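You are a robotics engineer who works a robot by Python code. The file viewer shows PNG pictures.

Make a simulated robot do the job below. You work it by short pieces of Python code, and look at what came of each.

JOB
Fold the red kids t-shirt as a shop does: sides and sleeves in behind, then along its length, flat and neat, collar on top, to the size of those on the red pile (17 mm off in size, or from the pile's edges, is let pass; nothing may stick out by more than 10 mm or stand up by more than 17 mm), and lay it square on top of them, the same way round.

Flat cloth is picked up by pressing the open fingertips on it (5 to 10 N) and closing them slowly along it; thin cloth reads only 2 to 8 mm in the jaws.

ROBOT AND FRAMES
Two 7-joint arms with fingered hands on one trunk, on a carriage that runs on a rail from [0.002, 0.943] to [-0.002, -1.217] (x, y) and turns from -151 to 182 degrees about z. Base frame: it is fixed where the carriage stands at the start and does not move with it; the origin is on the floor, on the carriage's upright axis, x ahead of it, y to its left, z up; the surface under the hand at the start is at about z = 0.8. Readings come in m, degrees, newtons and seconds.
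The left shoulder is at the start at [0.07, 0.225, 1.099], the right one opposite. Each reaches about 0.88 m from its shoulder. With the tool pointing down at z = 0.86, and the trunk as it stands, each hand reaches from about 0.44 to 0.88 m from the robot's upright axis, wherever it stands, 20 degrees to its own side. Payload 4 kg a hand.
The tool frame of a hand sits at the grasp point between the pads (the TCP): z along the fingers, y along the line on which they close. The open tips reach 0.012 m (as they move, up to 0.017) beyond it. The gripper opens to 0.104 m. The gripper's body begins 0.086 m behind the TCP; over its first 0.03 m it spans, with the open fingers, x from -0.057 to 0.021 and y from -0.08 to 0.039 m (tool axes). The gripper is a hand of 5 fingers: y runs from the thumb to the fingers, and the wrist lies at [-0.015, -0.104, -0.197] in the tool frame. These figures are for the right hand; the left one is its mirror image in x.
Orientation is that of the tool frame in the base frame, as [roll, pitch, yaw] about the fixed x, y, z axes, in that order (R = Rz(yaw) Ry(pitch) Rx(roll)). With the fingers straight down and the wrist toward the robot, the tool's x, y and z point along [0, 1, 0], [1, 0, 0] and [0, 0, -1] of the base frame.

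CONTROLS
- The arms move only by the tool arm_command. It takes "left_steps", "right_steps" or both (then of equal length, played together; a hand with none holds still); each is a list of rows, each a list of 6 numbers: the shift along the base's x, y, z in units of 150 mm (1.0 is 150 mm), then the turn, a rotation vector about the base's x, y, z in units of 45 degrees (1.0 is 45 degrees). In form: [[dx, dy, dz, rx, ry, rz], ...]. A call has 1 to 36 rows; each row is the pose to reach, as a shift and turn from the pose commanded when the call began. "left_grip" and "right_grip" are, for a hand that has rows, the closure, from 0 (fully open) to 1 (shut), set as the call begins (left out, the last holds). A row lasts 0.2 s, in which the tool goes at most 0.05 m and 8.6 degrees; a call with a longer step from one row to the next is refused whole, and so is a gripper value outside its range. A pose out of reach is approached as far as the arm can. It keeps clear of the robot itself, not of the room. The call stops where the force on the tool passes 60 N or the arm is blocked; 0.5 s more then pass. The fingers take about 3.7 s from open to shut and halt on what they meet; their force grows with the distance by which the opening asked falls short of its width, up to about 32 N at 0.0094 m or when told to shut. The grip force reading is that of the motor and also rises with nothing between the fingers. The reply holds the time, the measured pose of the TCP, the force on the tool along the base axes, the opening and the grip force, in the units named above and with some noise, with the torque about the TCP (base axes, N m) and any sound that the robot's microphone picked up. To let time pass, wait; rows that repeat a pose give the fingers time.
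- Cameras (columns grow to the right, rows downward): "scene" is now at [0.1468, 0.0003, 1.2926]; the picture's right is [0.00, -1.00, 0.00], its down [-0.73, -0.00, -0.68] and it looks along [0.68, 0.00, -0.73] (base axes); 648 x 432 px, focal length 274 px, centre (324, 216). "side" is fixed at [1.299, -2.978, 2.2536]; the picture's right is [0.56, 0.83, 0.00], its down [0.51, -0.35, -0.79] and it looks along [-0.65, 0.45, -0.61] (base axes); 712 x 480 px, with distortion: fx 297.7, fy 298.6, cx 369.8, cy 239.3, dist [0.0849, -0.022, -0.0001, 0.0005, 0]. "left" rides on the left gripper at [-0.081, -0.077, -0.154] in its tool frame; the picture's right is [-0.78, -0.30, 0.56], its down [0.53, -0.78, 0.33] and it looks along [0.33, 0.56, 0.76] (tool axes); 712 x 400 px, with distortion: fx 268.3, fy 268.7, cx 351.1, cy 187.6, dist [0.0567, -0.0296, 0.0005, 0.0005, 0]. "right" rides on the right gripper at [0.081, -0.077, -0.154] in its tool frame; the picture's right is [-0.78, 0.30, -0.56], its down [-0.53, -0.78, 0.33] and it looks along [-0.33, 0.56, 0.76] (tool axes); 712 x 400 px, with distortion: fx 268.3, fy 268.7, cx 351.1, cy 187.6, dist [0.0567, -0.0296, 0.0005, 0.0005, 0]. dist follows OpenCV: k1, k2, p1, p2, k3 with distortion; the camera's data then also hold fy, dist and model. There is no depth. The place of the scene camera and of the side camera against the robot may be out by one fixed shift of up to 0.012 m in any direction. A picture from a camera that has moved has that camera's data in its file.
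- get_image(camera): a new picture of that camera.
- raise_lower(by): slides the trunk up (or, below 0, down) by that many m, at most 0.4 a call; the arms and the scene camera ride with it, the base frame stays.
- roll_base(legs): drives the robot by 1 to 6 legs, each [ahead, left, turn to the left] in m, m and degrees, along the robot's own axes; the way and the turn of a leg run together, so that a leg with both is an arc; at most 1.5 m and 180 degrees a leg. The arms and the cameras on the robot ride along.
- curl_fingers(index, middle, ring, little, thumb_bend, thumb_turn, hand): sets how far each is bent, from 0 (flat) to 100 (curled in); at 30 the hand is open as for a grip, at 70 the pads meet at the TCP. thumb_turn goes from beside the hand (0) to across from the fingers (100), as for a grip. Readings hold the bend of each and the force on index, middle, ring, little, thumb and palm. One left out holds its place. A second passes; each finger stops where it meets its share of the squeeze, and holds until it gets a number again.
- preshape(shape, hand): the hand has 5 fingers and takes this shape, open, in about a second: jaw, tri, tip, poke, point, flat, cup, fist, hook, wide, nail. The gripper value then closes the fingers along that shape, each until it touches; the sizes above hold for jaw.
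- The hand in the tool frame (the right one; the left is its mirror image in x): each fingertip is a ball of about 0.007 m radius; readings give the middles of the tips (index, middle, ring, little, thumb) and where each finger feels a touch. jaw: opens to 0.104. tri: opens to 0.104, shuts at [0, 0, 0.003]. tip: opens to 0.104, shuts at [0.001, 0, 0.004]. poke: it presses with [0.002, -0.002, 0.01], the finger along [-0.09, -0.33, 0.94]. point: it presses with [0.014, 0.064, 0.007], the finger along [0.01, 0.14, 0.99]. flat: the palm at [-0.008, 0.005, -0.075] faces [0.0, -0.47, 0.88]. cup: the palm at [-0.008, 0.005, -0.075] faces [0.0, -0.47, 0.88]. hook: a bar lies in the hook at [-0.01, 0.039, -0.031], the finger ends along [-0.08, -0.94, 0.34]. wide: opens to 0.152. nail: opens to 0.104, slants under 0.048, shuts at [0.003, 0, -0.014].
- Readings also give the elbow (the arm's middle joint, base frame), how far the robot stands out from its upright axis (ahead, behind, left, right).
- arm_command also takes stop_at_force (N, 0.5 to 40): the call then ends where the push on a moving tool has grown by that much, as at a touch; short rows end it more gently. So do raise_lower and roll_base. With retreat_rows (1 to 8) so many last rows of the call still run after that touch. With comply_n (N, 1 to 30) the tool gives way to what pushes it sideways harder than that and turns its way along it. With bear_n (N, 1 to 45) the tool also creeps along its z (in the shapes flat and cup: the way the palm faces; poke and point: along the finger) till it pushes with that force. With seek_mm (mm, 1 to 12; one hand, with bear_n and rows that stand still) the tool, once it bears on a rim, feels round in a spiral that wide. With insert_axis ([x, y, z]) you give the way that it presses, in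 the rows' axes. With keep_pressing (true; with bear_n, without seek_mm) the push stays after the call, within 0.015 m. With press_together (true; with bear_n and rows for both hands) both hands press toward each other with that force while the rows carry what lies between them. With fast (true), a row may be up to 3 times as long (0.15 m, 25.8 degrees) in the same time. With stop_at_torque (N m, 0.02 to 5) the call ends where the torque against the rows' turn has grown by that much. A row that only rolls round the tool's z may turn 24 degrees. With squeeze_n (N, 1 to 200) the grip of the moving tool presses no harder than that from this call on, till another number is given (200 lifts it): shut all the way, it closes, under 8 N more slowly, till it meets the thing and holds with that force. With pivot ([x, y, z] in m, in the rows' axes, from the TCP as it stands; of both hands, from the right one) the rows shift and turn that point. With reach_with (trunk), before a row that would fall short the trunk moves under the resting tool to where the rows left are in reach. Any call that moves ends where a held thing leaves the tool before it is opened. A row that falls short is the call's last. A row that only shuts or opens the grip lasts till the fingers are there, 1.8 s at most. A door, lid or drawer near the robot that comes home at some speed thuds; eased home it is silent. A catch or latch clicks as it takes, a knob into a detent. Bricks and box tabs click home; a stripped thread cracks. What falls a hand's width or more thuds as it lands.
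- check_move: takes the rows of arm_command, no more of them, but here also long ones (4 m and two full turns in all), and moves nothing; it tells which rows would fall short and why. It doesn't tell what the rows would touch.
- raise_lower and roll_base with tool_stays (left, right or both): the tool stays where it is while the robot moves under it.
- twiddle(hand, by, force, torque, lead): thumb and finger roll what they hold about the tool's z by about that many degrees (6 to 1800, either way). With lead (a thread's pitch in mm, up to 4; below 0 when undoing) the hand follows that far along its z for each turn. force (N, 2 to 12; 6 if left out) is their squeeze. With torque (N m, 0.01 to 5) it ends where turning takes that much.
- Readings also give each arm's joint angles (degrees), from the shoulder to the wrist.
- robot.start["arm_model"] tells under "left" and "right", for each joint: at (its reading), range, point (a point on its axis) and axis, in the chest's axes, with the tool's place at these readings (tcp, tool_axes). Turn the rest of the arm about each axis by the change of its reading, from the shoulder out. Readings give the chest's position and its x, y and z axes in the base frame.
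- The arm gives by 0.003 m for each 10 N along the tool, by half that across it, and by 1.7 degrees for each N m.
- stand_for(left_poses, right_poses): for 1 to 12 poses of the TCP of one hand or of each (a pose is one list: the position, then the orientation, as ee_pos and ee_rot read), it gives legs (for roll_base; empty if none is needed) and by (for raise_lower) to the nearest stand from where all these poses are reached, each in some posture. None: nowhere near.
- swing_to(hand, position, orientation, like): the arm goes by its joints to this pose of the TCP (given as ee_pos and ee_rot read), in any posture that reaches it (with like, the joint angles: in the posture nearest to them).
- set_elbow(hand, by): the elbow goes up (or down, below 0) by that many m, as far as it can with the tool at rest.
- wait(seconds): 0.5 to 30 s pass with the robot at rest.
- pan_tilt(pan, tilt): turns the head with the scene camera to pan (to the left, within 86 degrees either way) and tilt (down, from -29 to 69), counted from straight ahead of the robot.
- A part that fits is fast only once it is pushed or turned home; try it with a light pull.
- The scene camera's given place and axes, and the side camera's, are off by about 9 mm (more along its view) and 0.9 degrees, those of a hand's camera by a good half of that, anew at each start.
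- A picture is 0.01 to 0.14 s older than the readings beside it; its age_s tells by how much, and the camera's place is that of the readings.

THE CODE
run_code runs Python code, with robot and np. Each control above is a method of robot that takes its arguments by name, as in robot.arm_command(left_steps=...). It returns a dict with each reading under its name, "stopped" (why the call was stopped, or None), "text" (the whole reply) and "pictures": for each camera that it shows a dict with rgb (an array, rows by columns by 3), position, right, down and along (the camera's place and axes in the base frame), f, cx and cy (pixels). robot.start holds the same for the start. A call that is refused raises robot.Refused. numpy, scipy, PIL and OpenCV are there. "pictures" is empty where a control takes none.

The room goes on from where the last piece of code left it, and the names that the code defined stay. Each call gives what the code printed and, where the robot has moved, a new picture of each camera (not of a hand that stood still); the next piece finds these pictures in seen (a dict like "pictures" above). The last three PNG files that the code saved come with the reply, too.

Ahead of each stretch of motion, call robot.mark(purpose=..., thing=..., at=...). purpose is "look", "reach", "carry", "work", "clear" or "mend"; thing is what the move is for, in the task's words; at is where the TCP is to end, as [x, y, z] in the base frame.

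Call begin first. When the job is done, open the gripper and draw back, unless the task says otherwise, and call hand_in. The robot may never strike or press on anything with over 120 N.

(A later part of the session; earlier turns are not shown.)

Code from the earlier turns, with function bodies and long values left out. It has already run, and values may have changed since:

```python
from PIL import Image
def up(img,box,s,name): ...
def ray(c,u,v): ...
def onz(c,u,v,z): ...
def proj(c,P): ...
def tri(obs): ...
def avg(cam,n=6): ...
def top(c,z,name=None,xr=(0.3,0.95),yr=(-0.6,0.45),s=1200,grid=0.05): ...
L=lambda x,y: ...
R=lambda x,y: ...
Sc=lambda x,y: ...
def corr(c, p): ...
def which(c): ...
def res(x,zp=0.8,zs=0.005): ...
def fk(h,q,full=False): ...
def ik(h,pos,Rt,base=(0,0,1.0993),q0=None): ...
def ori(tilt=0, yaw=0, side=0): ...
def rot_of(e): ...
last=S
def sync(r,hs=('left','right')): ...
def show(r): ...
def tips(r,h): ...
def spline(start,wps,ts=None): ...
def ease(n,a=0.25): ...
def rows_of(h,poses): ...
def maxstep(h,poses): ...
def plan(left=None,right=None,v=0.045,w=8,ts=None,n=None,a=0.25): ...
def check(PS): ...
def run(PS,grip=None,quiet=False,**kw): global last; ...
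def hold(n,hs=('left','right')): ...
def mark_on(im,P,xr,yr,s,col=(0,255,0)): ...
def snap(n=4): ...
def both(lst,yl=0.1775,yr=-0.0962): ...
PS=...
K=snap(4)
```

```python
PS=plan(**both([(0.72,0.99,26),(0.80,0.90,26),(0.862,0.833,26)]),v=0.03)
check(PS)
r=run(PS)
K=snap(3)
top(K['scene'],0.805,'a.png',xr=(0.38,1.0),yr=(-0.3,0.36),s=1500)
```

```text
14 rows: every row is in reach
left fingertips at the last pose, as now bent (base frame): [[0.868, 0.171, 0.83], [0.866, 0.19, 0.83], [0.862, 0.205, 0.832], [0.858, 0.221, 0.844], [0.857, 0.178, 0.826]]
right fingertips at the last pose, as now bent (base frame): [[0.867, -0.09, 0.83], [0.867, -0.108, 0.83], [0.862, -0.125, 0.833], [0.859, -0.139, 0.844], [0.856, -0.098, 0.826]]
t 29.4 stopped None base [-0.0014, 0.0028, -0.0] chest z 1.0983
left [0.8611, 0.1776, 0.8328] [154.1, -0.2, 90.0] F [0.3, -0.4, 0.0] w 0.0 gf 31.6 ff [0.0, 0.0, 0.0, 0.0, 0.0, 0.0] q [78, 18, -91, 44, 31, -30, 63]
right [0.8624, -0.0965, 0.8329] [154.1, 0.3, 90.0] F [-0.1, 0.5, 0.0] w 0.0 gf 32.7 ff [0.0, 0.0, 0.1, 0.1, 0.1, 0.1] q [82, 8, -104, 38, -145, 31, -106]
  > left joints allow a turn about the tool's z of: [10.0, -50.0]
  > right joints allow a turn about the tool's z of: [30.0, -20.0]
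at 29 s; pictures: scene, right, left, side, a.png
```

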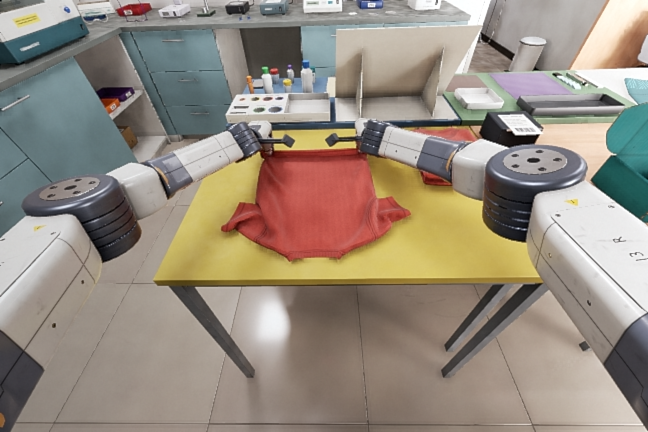

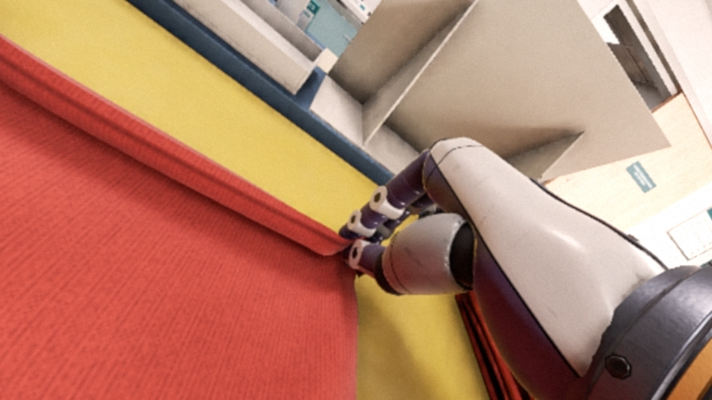

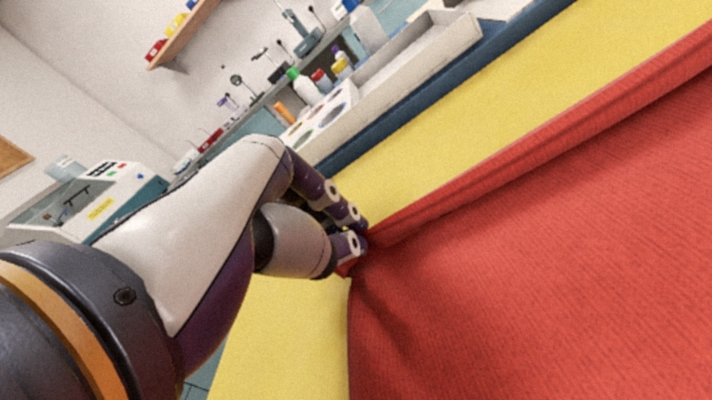

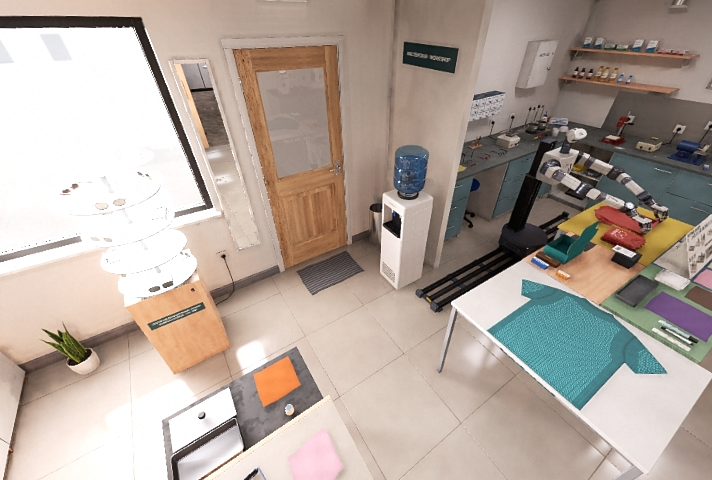

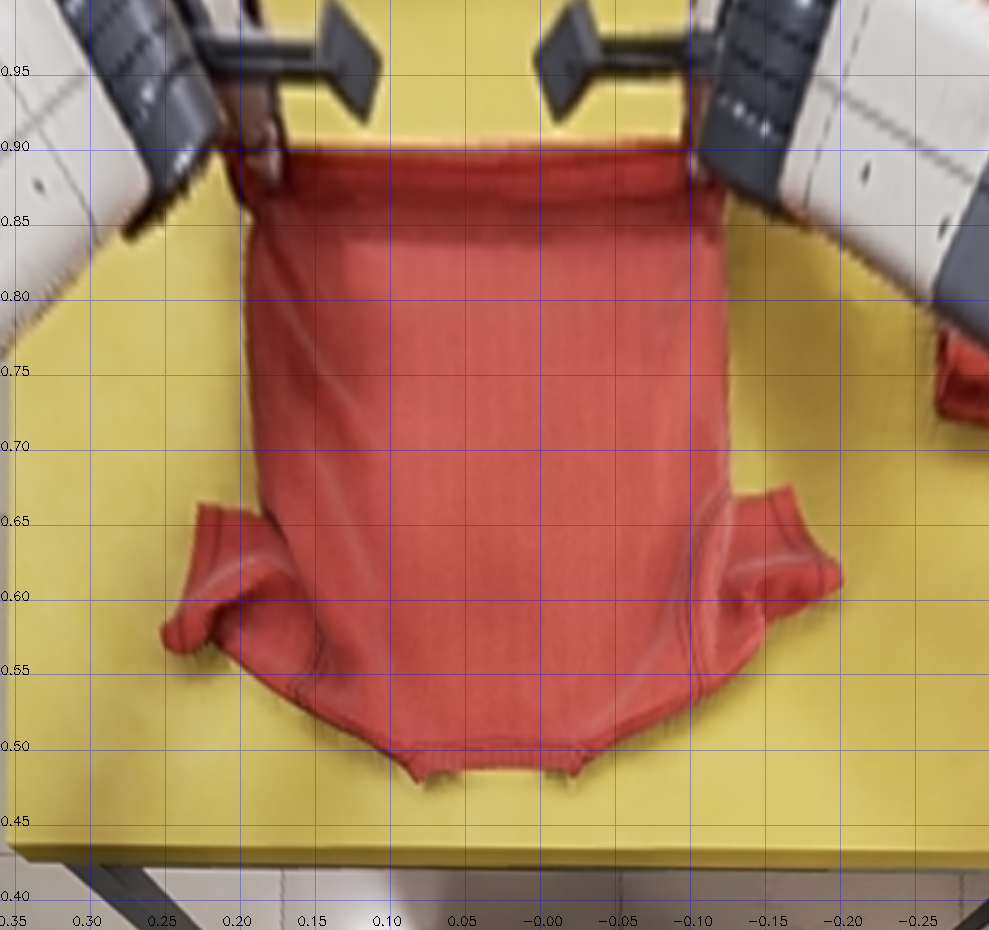

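```python
robot.mark(purpose='clear',thing='hem of the red kids t-shirt',at=[0.882,-0.096,0.838])
PS=plan(**both([(0.882,0.838,29)]),n=8,a=0)
check(PS)
r=run(PS,grip=0.57)
K=snap(3)
top(K['scene'],0.805,'a.png',xr=(0.38,1.0),yr=(-0.3,0.36),s=1500)
```

```text
8 rows: every row is in reach
left fingertips at the last pose, as now bent (base frame): [[0.888, 0.171, 0.836], [0.886, 0.19, 0.836], [0.882, 0.205, 0.837], [0.878, 0.221, 0.849], [0.877, 0.178, 0.831]]
right fingertips at the last pose, as now bent (base frame): [[0.887, -0.09, 0.835], [0.887, -0.108, 0.835], [0.882, -0.125, 0.838], [0.878, -0.139, 0.849], [0.877, -0.098, 0.831]]
t 31.5 stopped None base [-0.0014, 0.0028, -0.0] chest z 1.0983
left [0.8817, 0.1779, 0.8371] [151.0, -0.2, 90.0] F [0.0, -0.2, 0.1] w 0.045 gf 0.1 ff [0.1, 0.0, 0.0, 0.0, 0.1, 0.0] q [77, 14, -90, 35, 29, -24, 63]
right [0.8824, -0.096, 0.8379] [151.0, 0.0, 90.0] F [0.0, 0.1, 0.1] w 0.0447 gf 0.0 ff [0.0, 0.0, 0.0, 0.1, 0.0, 0.0] q [81, 3, -104, 27, -146, 25, -107]
  > left joints allow a turn about the tool's z of: [10.0, -40.0]
  > right joints allow a turn about the tool's z of: [20.0, -10.0]
at 32 s; pictures: scene, right, left, side, a.png
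```

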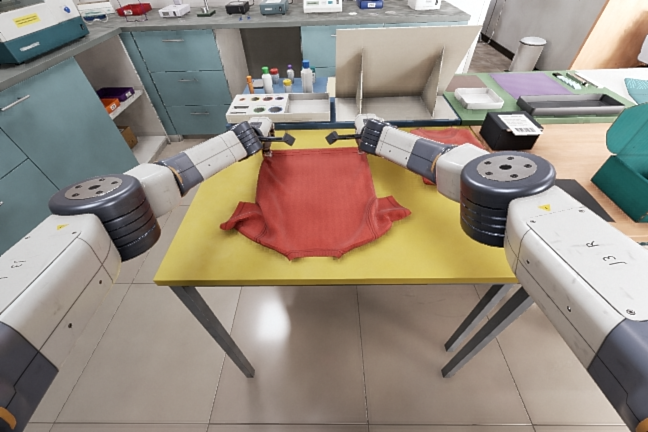

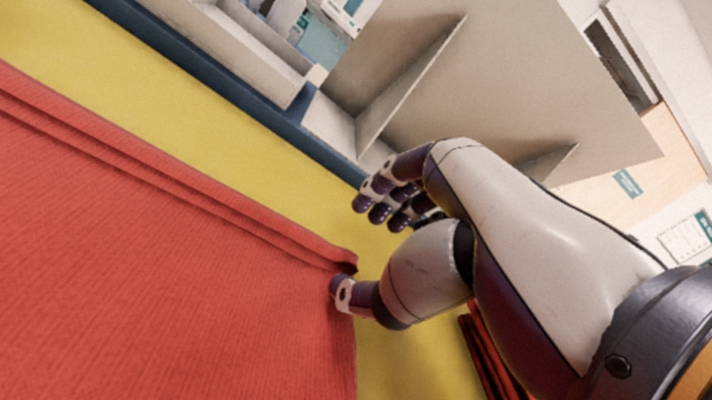

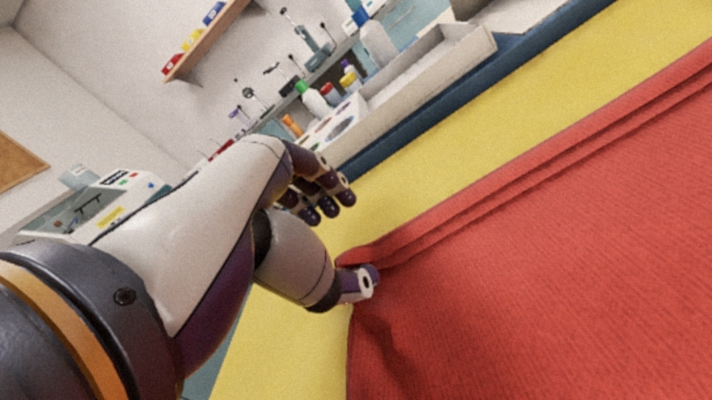

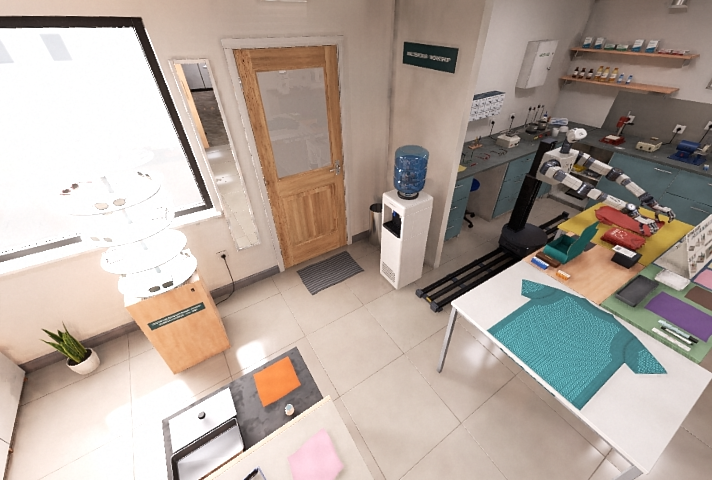

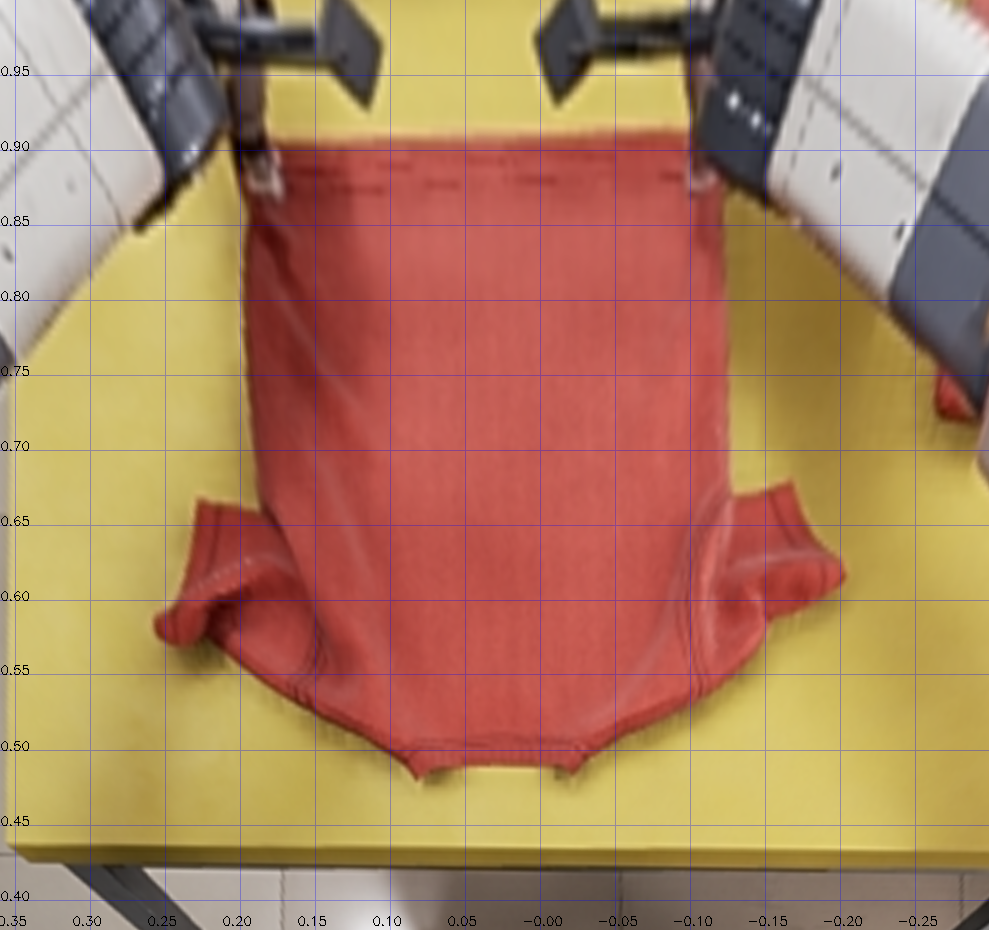

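```python
up(K['right']['rgb'],(200,150,420,340),5,'a.png')
up(K['left']['rgb'],(300,150,520,380),5,'b.png')
xr=(0.76,0.96);yr=(-0.18,0.26);s=2800
a=[top(K[n],0.806,xr=xr,yr=yr,s=s,grid=0.02) for n in ('left','right')]
for im in a:
    for h in ('left','right'): mark_on(im,tips(last,h),xr,yr,s)
Image.fromarray(np.vstack(a)).save('c.png')
for h in ('left','right'): print(h,tips(last,h).round(4))
```

```text
left [[0.9099 0.1708 0.848 ]
 [0.9086 0.1885 0.8475]
 [0.9086 0.2051 0.8516]
 [0.9043 0.2211 0.8631]
 [0.8559 0.1777 0.8188]]
right [[ 0.9094 -0.0898  0.8477]
 [ 0.9099 -0.1065  0.848 ]
 [ 0.9086 -0.1232  0.8527]
 [ 0.9044 -0.1384  0.8646]
 [ 0.8561 -0.0957  0.82  ]]
at 32 s; pictures: a.png, b.png, c.png
```

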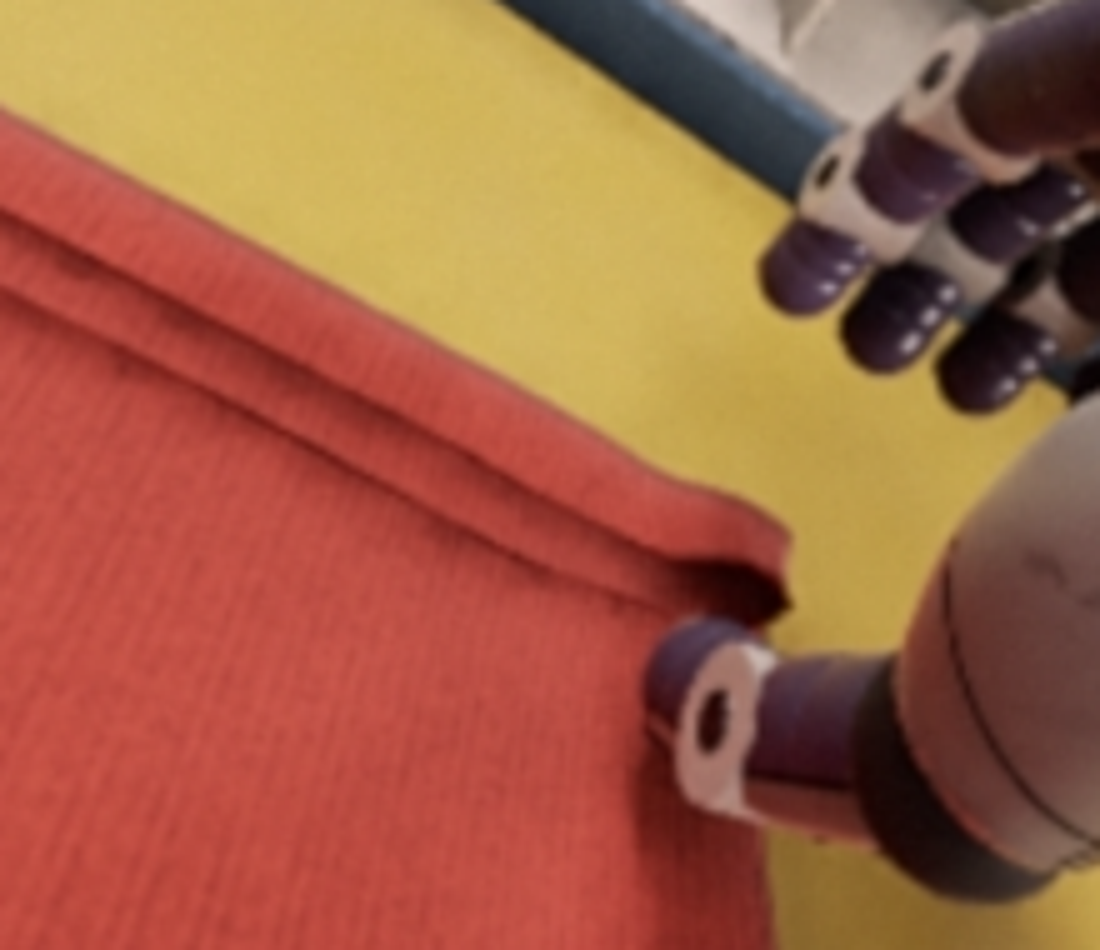

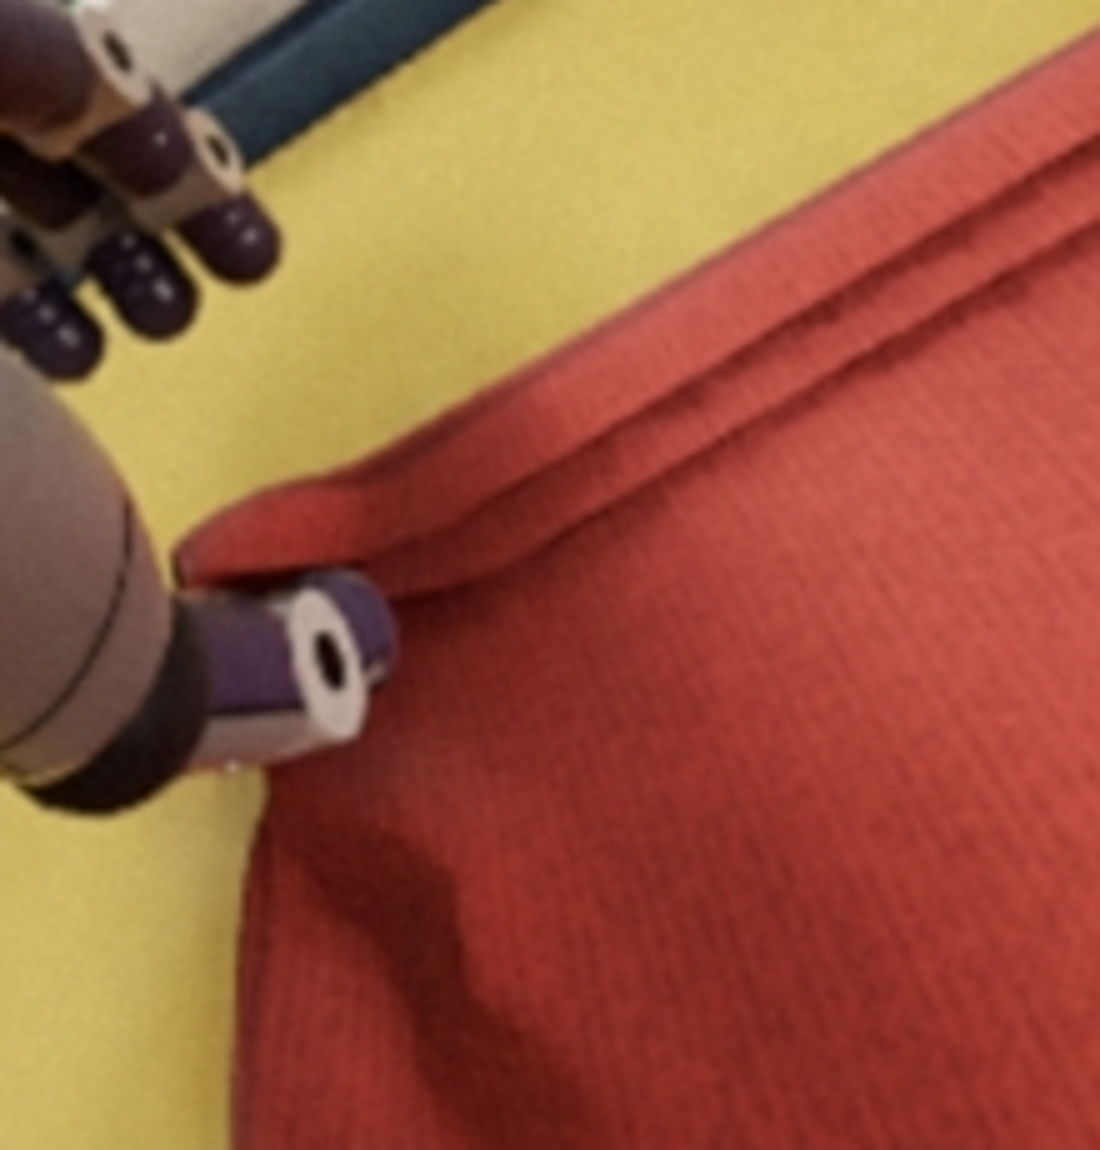

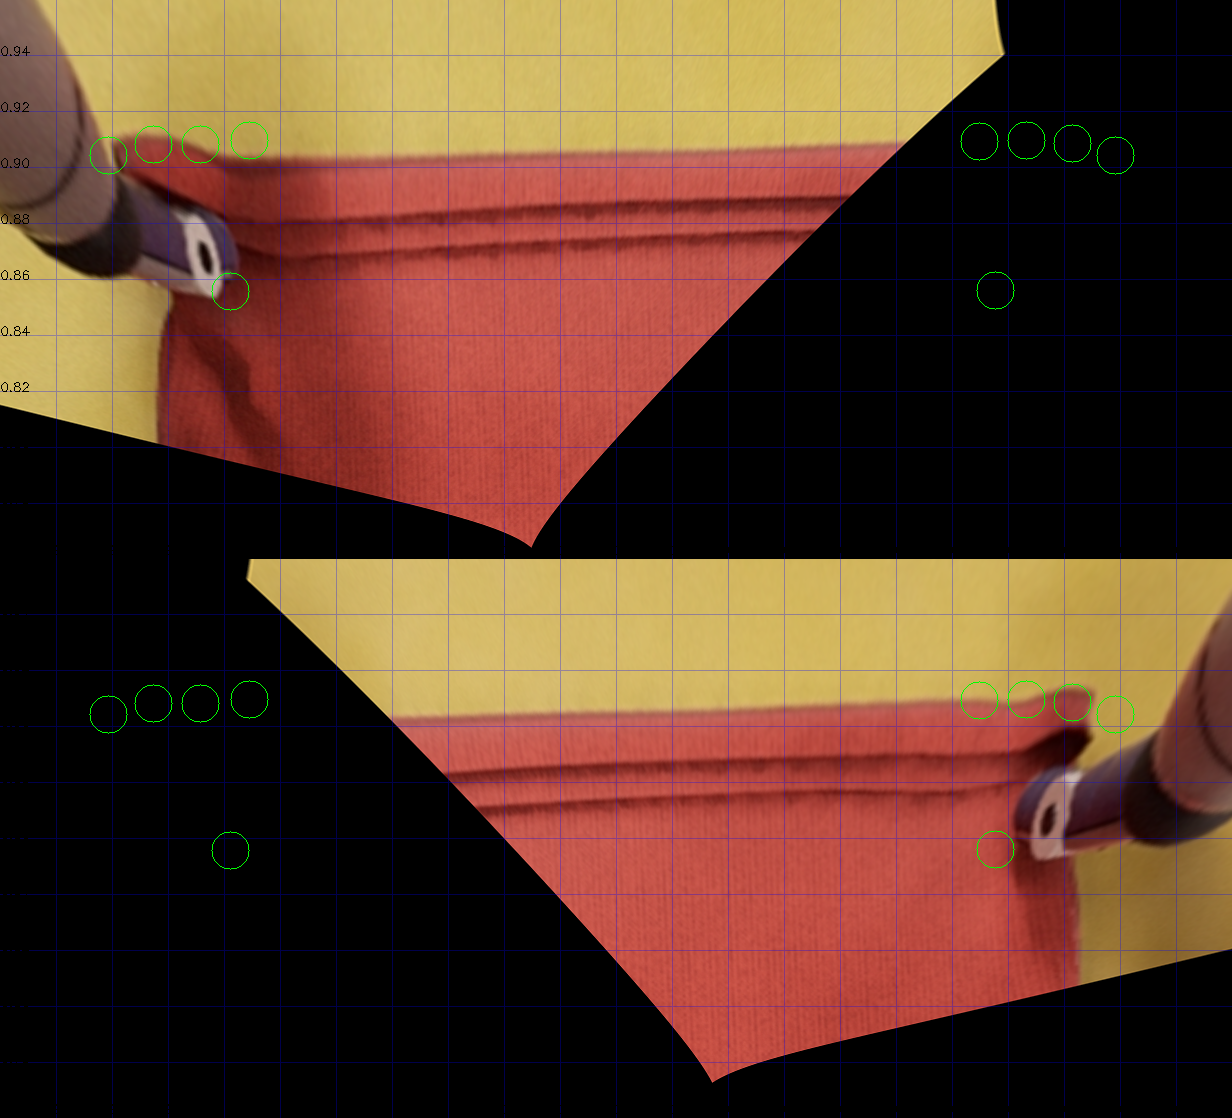

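```python
robot.mark(purpose='reach',thing='sleeves of the red kids t-shirt',at=[0.61,-0.205,0.89])
PS=plan(left=[((0.85,0.185,0.885),ori(24)),((0.72,0.23,0.915),ori(8)),((0.595,0.265,0.89),ori(0))],
        right=[((0.85,-0.10,0.885),ori(24)),((0.72,-0.155,0.915),ori(8)),((0.61,-0.205,0.89),ori(0))])
check(PS)
r=run(PS)
K=snap(4)
up(K['right']['rgb'],(130,100,450,400),4,'a.png')
up(K['left']['rgb'],(260,100,580,400),4,'b.png')
xr=(0.44,0.76);yr=(-0.26,0.33);s=2000
a=[top(K[n],0.806,xr=xr,yr=yr,s=s) for n in ('left','right')]
Image.fromarray(np.hstack([a[0][:,:590],a[1][:,590:]])).save('c.png')
```

```text
10 rows: every row is in reach
left fingertips at the last pose, as now bent (base frame): [[0.625, 0.259, 0.886], [0.624, 0.276, 0.886], [0.625, 0.293, 0.89], [0.627, 0.307, 0.902], [0.564, 0.265, 0.887]]
right fingertips at the last pose, as now bent (base frame): [[0.639, -0.199, 0.885], [0.639, -0.216, 0.885], [0.64, -0.232, 0.89], [0.642, -0.248, 0.902], [0.579, -0.205, 0.886]]
t 34.0 stopped None base [-0.0014, 0.0028, -0.0] chest z 1.0989
left [0.5946, 0.2653, 0.8894] [179.9, -0.3, 90.1] F [0.3, -0.2, 0.0] w 0.045 gf 0.1 ff [0.0, 0.0, 0.1, 0.1, 0.1, 0.0] q [91, 59, -93, 107, 59, -64, 56]
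right [0.6099, -0.206, 0.8894] [179.9, 0.1, 90.0] F [-0.2, -0.1, 0.0] w 0.0447 gf 0.1 ff [0.1, 0.1, 0.0, 0.1, 0.0, 0.1] q [101, 48, -106, 105, -119, 62, -114]
  > left joints allow a turn about the tool's z of: [190.0, -140.0]
  > right joints allow a turn about the tool's z of: [310.0, -30.0]
at 34 s; pictures: scene, right, left, side, a.png, b.png, c.png
```

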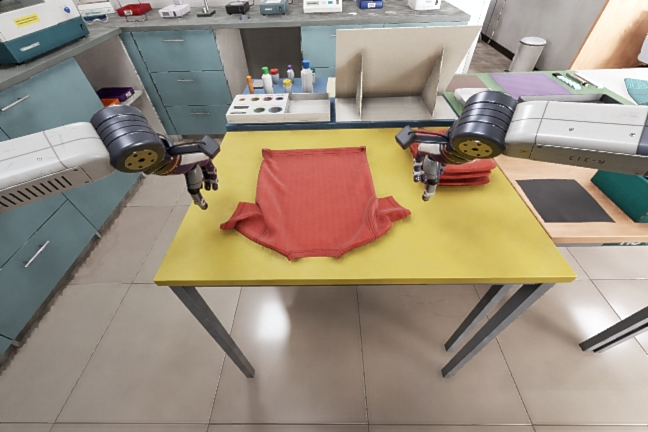

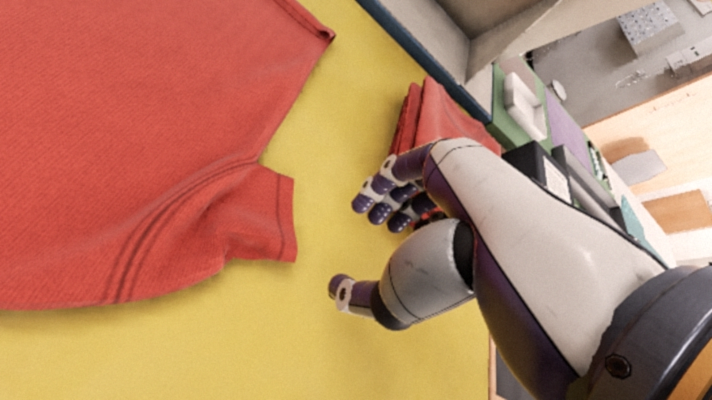

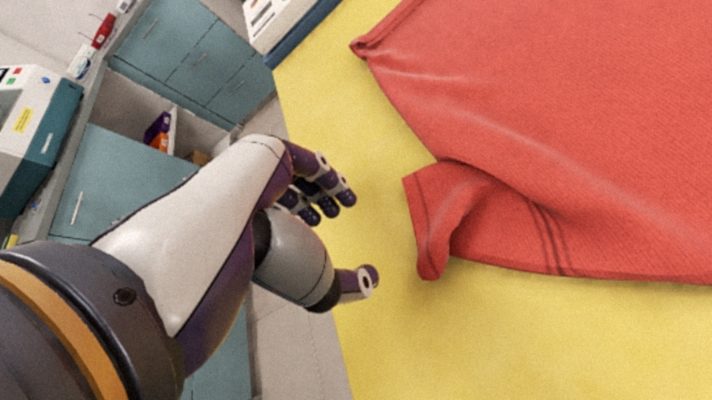

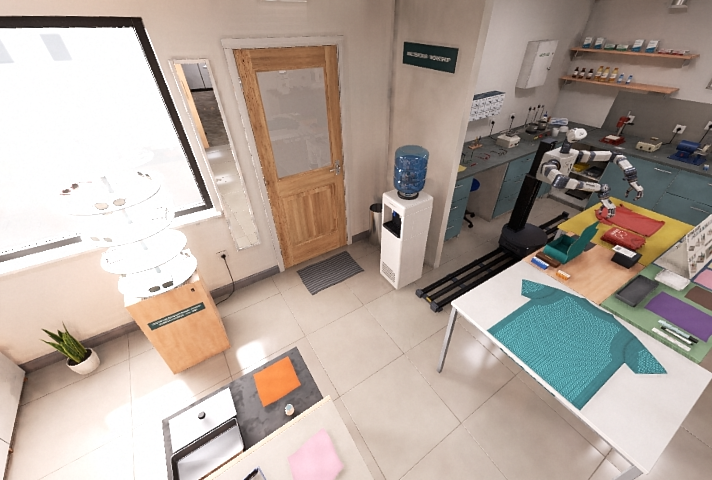

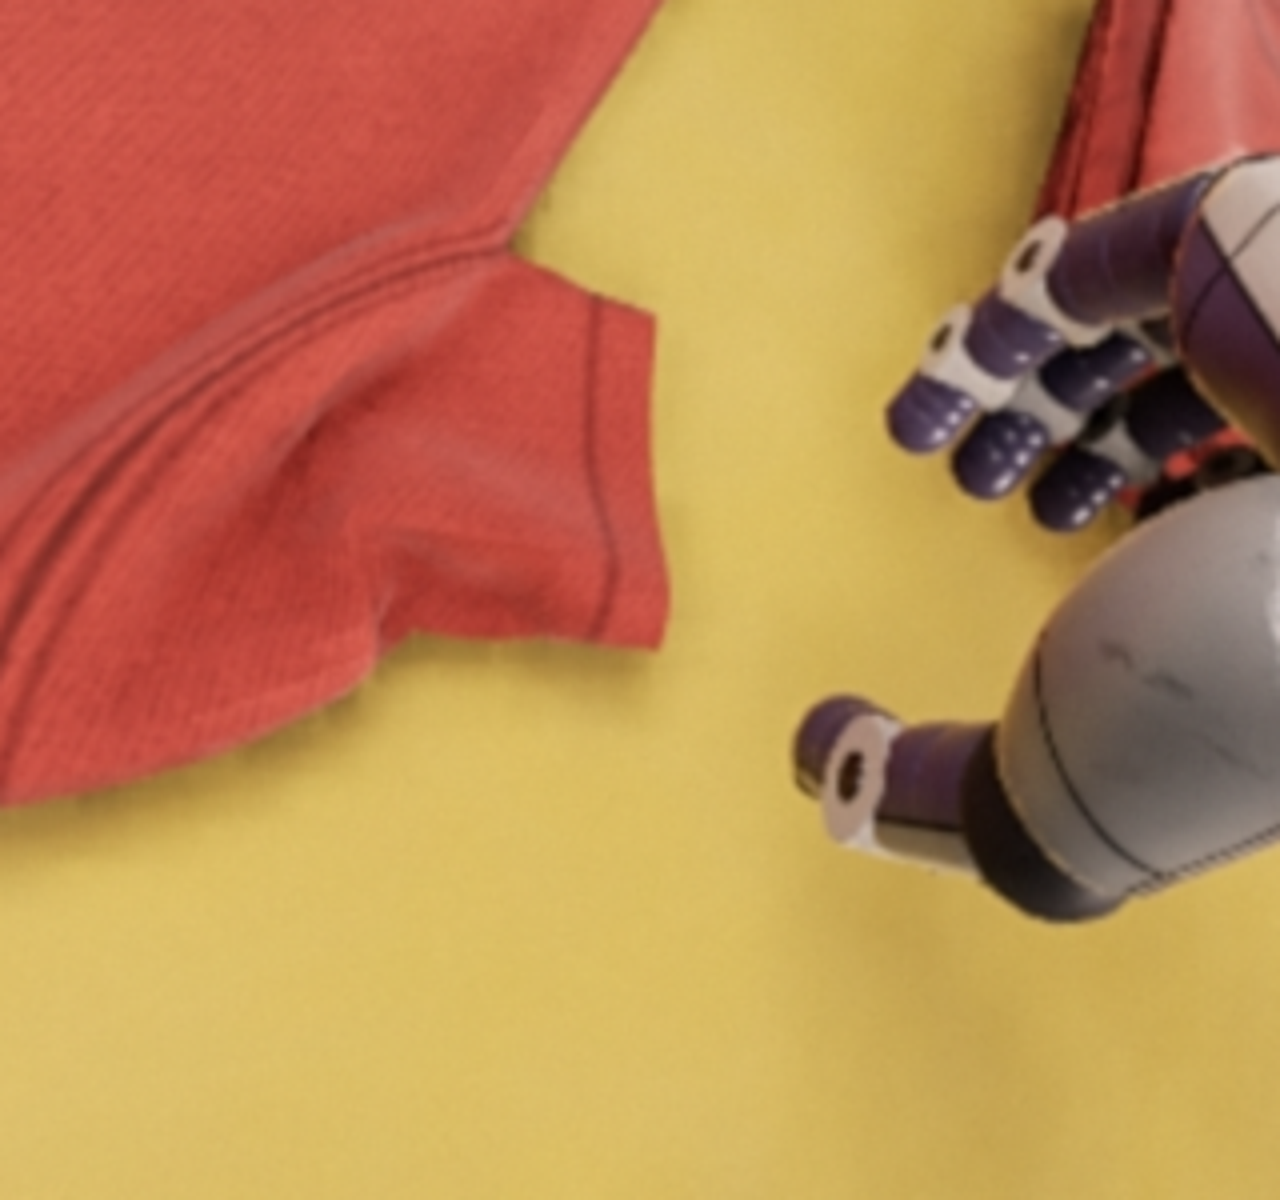

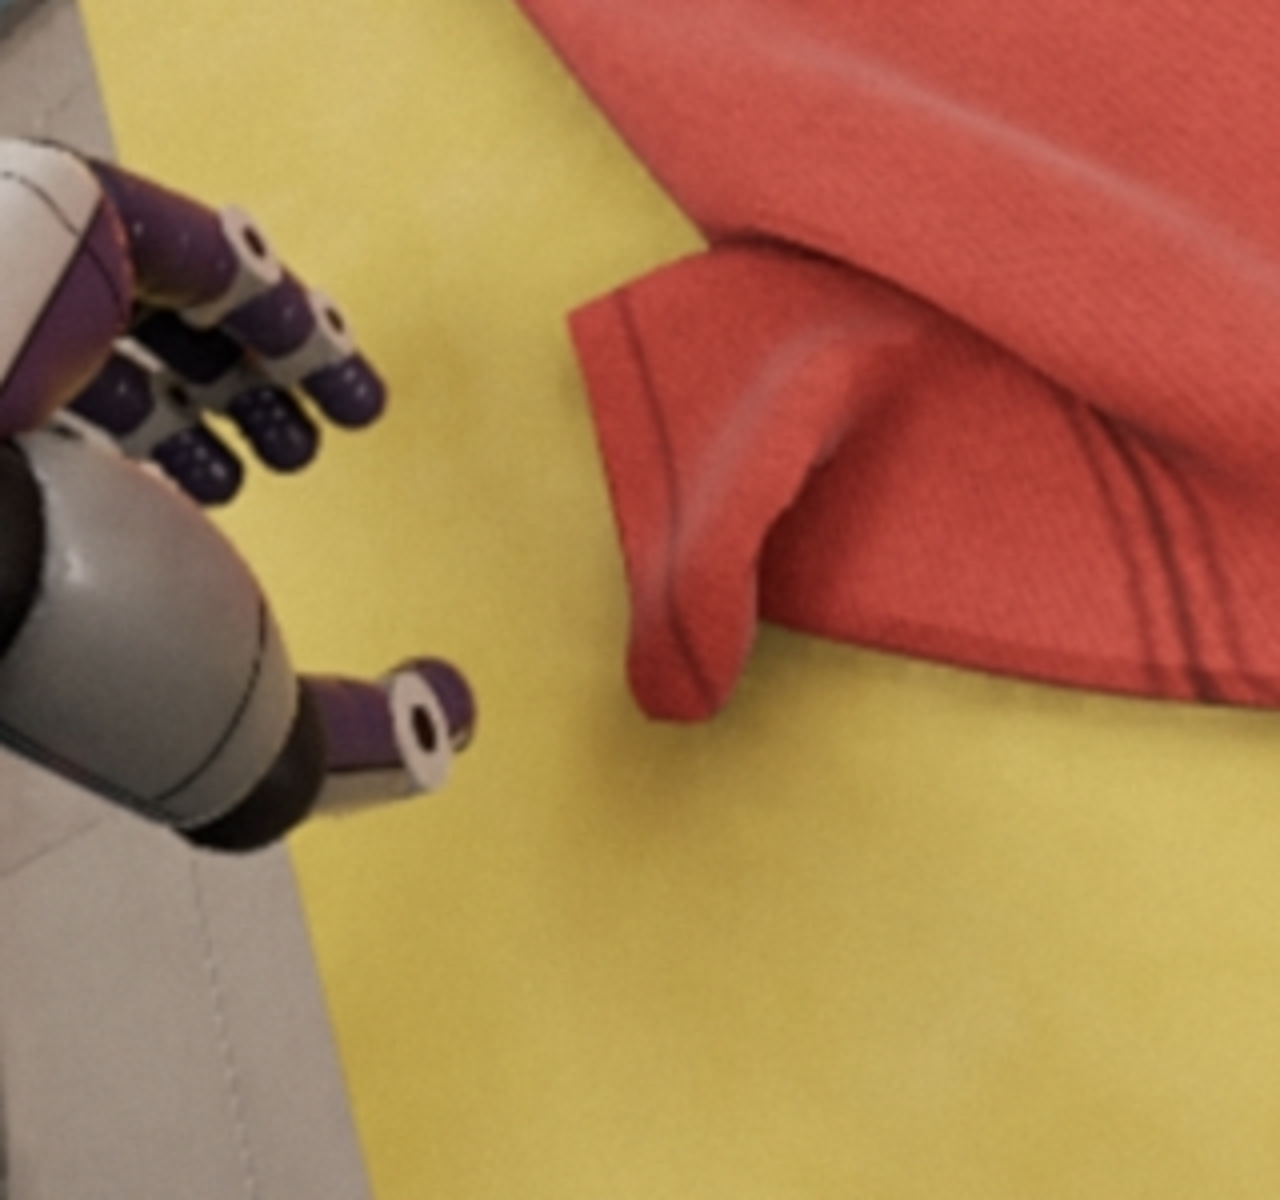

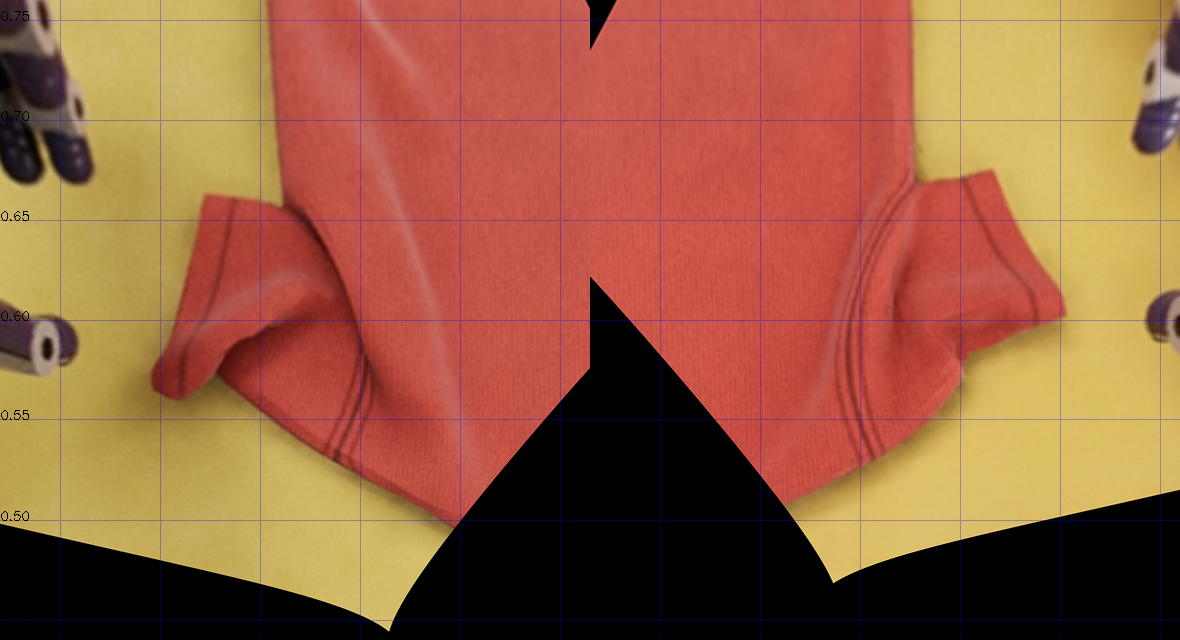

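```python
PS=plan(left=[((0.580,0.231,0.845),ori(0,-15)),((0.580,0.230,0.817),ori(0,-15))],
        right=[((0.612,-0.177,0.845),ori(0,25)),((0.612,-0.176,0.817),ori(0,25))],v=0.025)
r=run(PS,quiet=True)
r=run(hold(3),bear_n=6,quiet=True)
Kp=snap(2)
up(Kp['right']['rgb'],(200,120,450,360),4,'a.png')
up(Kp['left']['rgb'],(260,120,510,360),4,'b.png')
show(r)
```

```text
t 36.7 stopped None base [-0.0014, 0.0028, -0.0] chest z 1.1007
left [0.5796, 0.23, 0.8128] [179.6, -0.2, 75.2] F [0.6, 0.0, 5.6] w 0.0453 gf 0.0 ff [0.1, 0.0, 0.0, 0.0, 0.1, 0.0] q [82, 57, -96, 107, 55, -51, 48]
right [0.6123, -0.1765, 0.8128] [179.7, 0.2, 114.8] F [0.6, -0.2, 5.5] w 0.0447 gf 0.0 ff [0.0, 0.0, 0.1, 0.0, 0.1, 0.0] q [91, 47, -108, 98, -116, 42, -140]
  > left joints allow a turn about the tool's z of: [190.0, -140.0]
  > right joints allow a turn about the tool's z of: [330.0, -10.0]
at 37 s; pictures: scene, right, left, side, a.png, b.png
```

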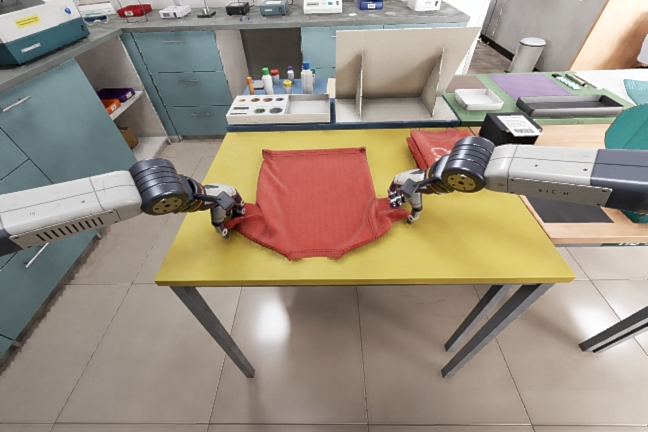

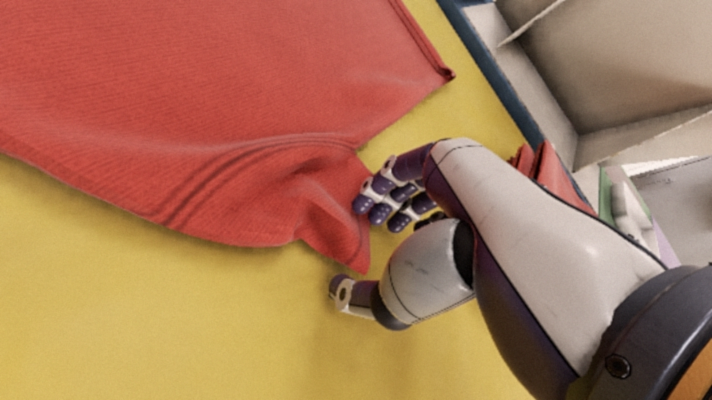

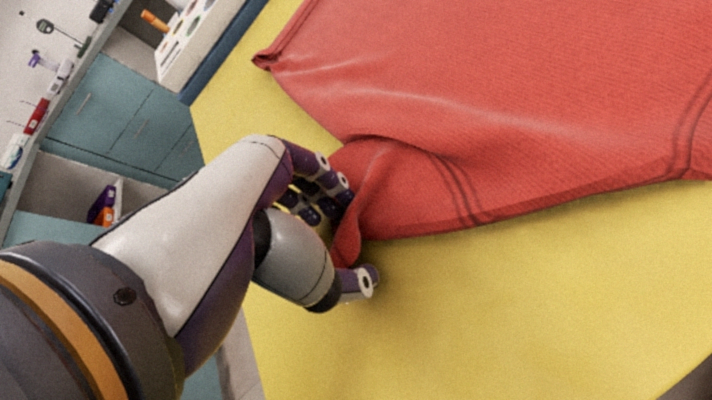

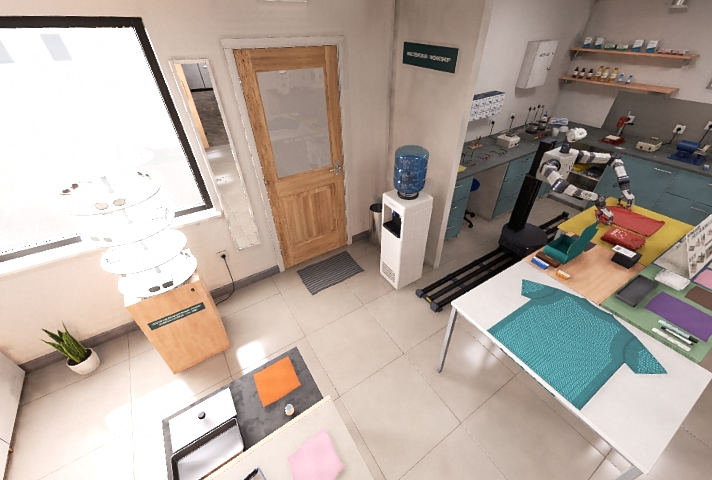

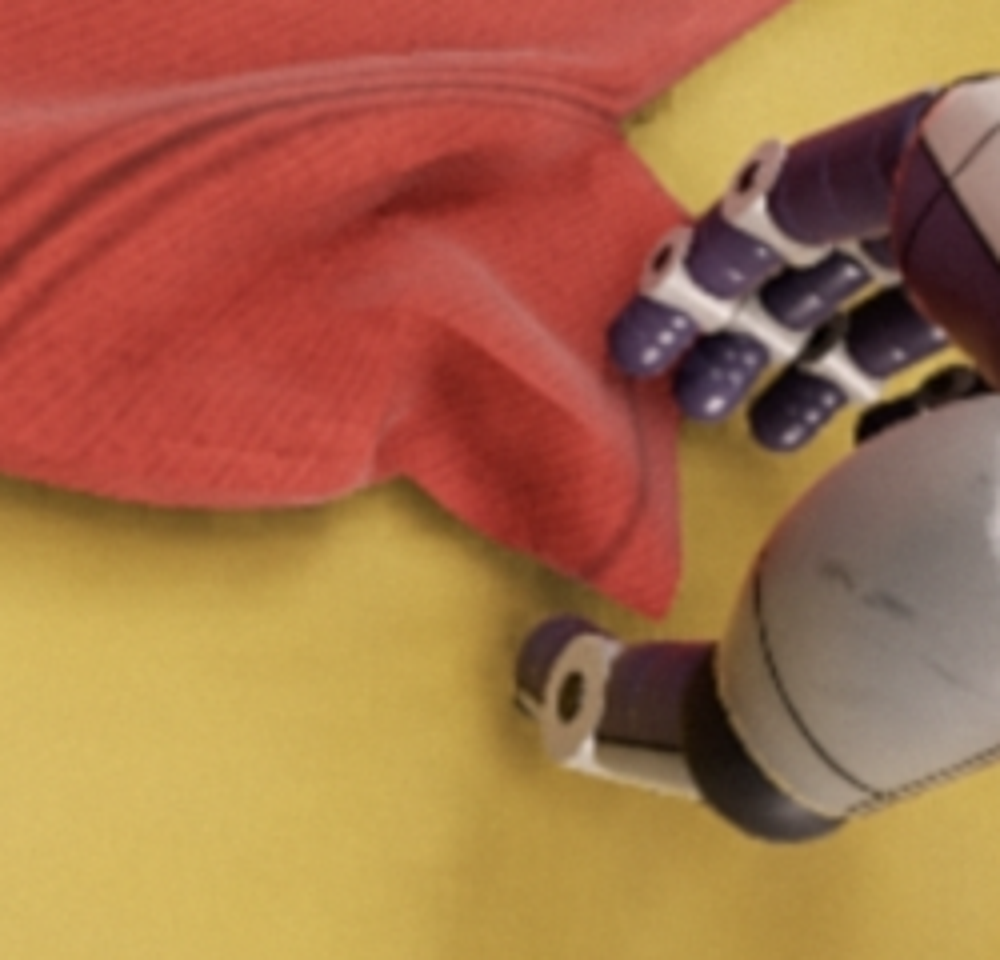

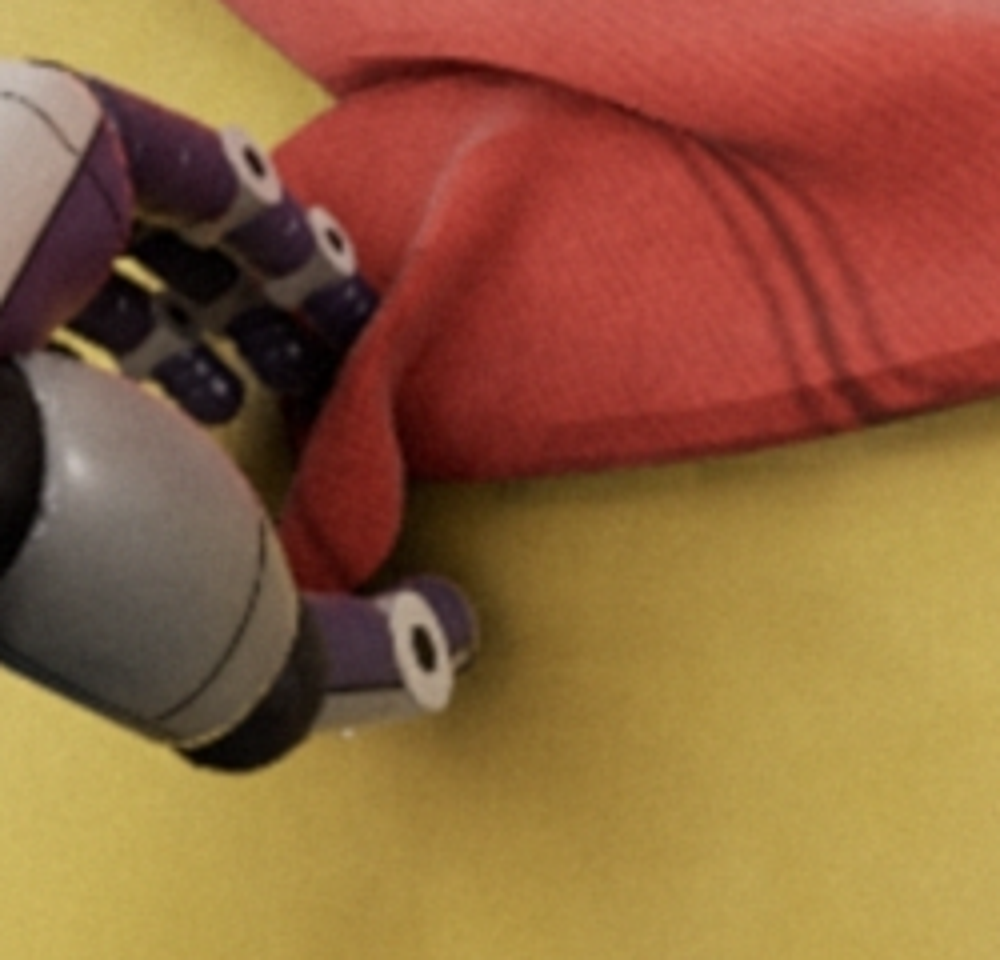

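```python
r=run(hold(8),grip=1.0,bear_n=6,quiet=True)
robot.mark(purpose='work',thing='pull the sleeves of the red kids t-shirt flat and draw it nearer',at=[0.55,-0.197,0.815])
PS=plan(left=[((0.578,0.236,0.826),ori(0,-18)),((0.578,0.262,0.826),ori(0,-26))],
        right=[((0.607,-0.179,0.826),ori(0,25)),((0.585,-0.190,0.826),ori(0,26))],v=0.012)
r=run(PS)
def views(K,xr=(0.40,0.96),yr=(-0.28,0.34),s=1600,z=0.806,name='c.png'):
    top(K['scene'],z,name,xr=xr,yr=yr,s=s)
K=snap(3)
up(K['right']['rgb'],(50,60,450,360),3,'a.png')
up(K['left']['rgb'],(260,60,660,360),3,'b.png')
views(K)
```

```text
t 42.0 stopped None base [-0.0014, 0.0028, -0.0] chest z 1.1004
left [0.5778, 0.2611, 0.8227] [-179.9, 0.2, 64.0] F [-0.2, -0.9, -0.2] w 0.0 gf 31.8 ff [0.0, 0.0, 0.0, 0.0, 0.0, 0.0] q [84, 62, -96, 104, 71, -44, 23]
right [0.5844, -0.1899, 0.8229] [-179.6, -0.3, 116.0] F [0.1, 0.6, -0.1] w 0.0 gf 31.9 ff [0.0, 0.0, 0.0, 0.1, 0.1, 0.1] q [93, 52, -107, 104, -114, 43, -142]
  > left joints allow a turn about the tool's z of: [170.0, -160.0]
  > right joints allow a turn about the tool's z of: [330.0, -10.0]
at 44 s; pictures: scene, right, left, side, a.png, b.png, c.png
```

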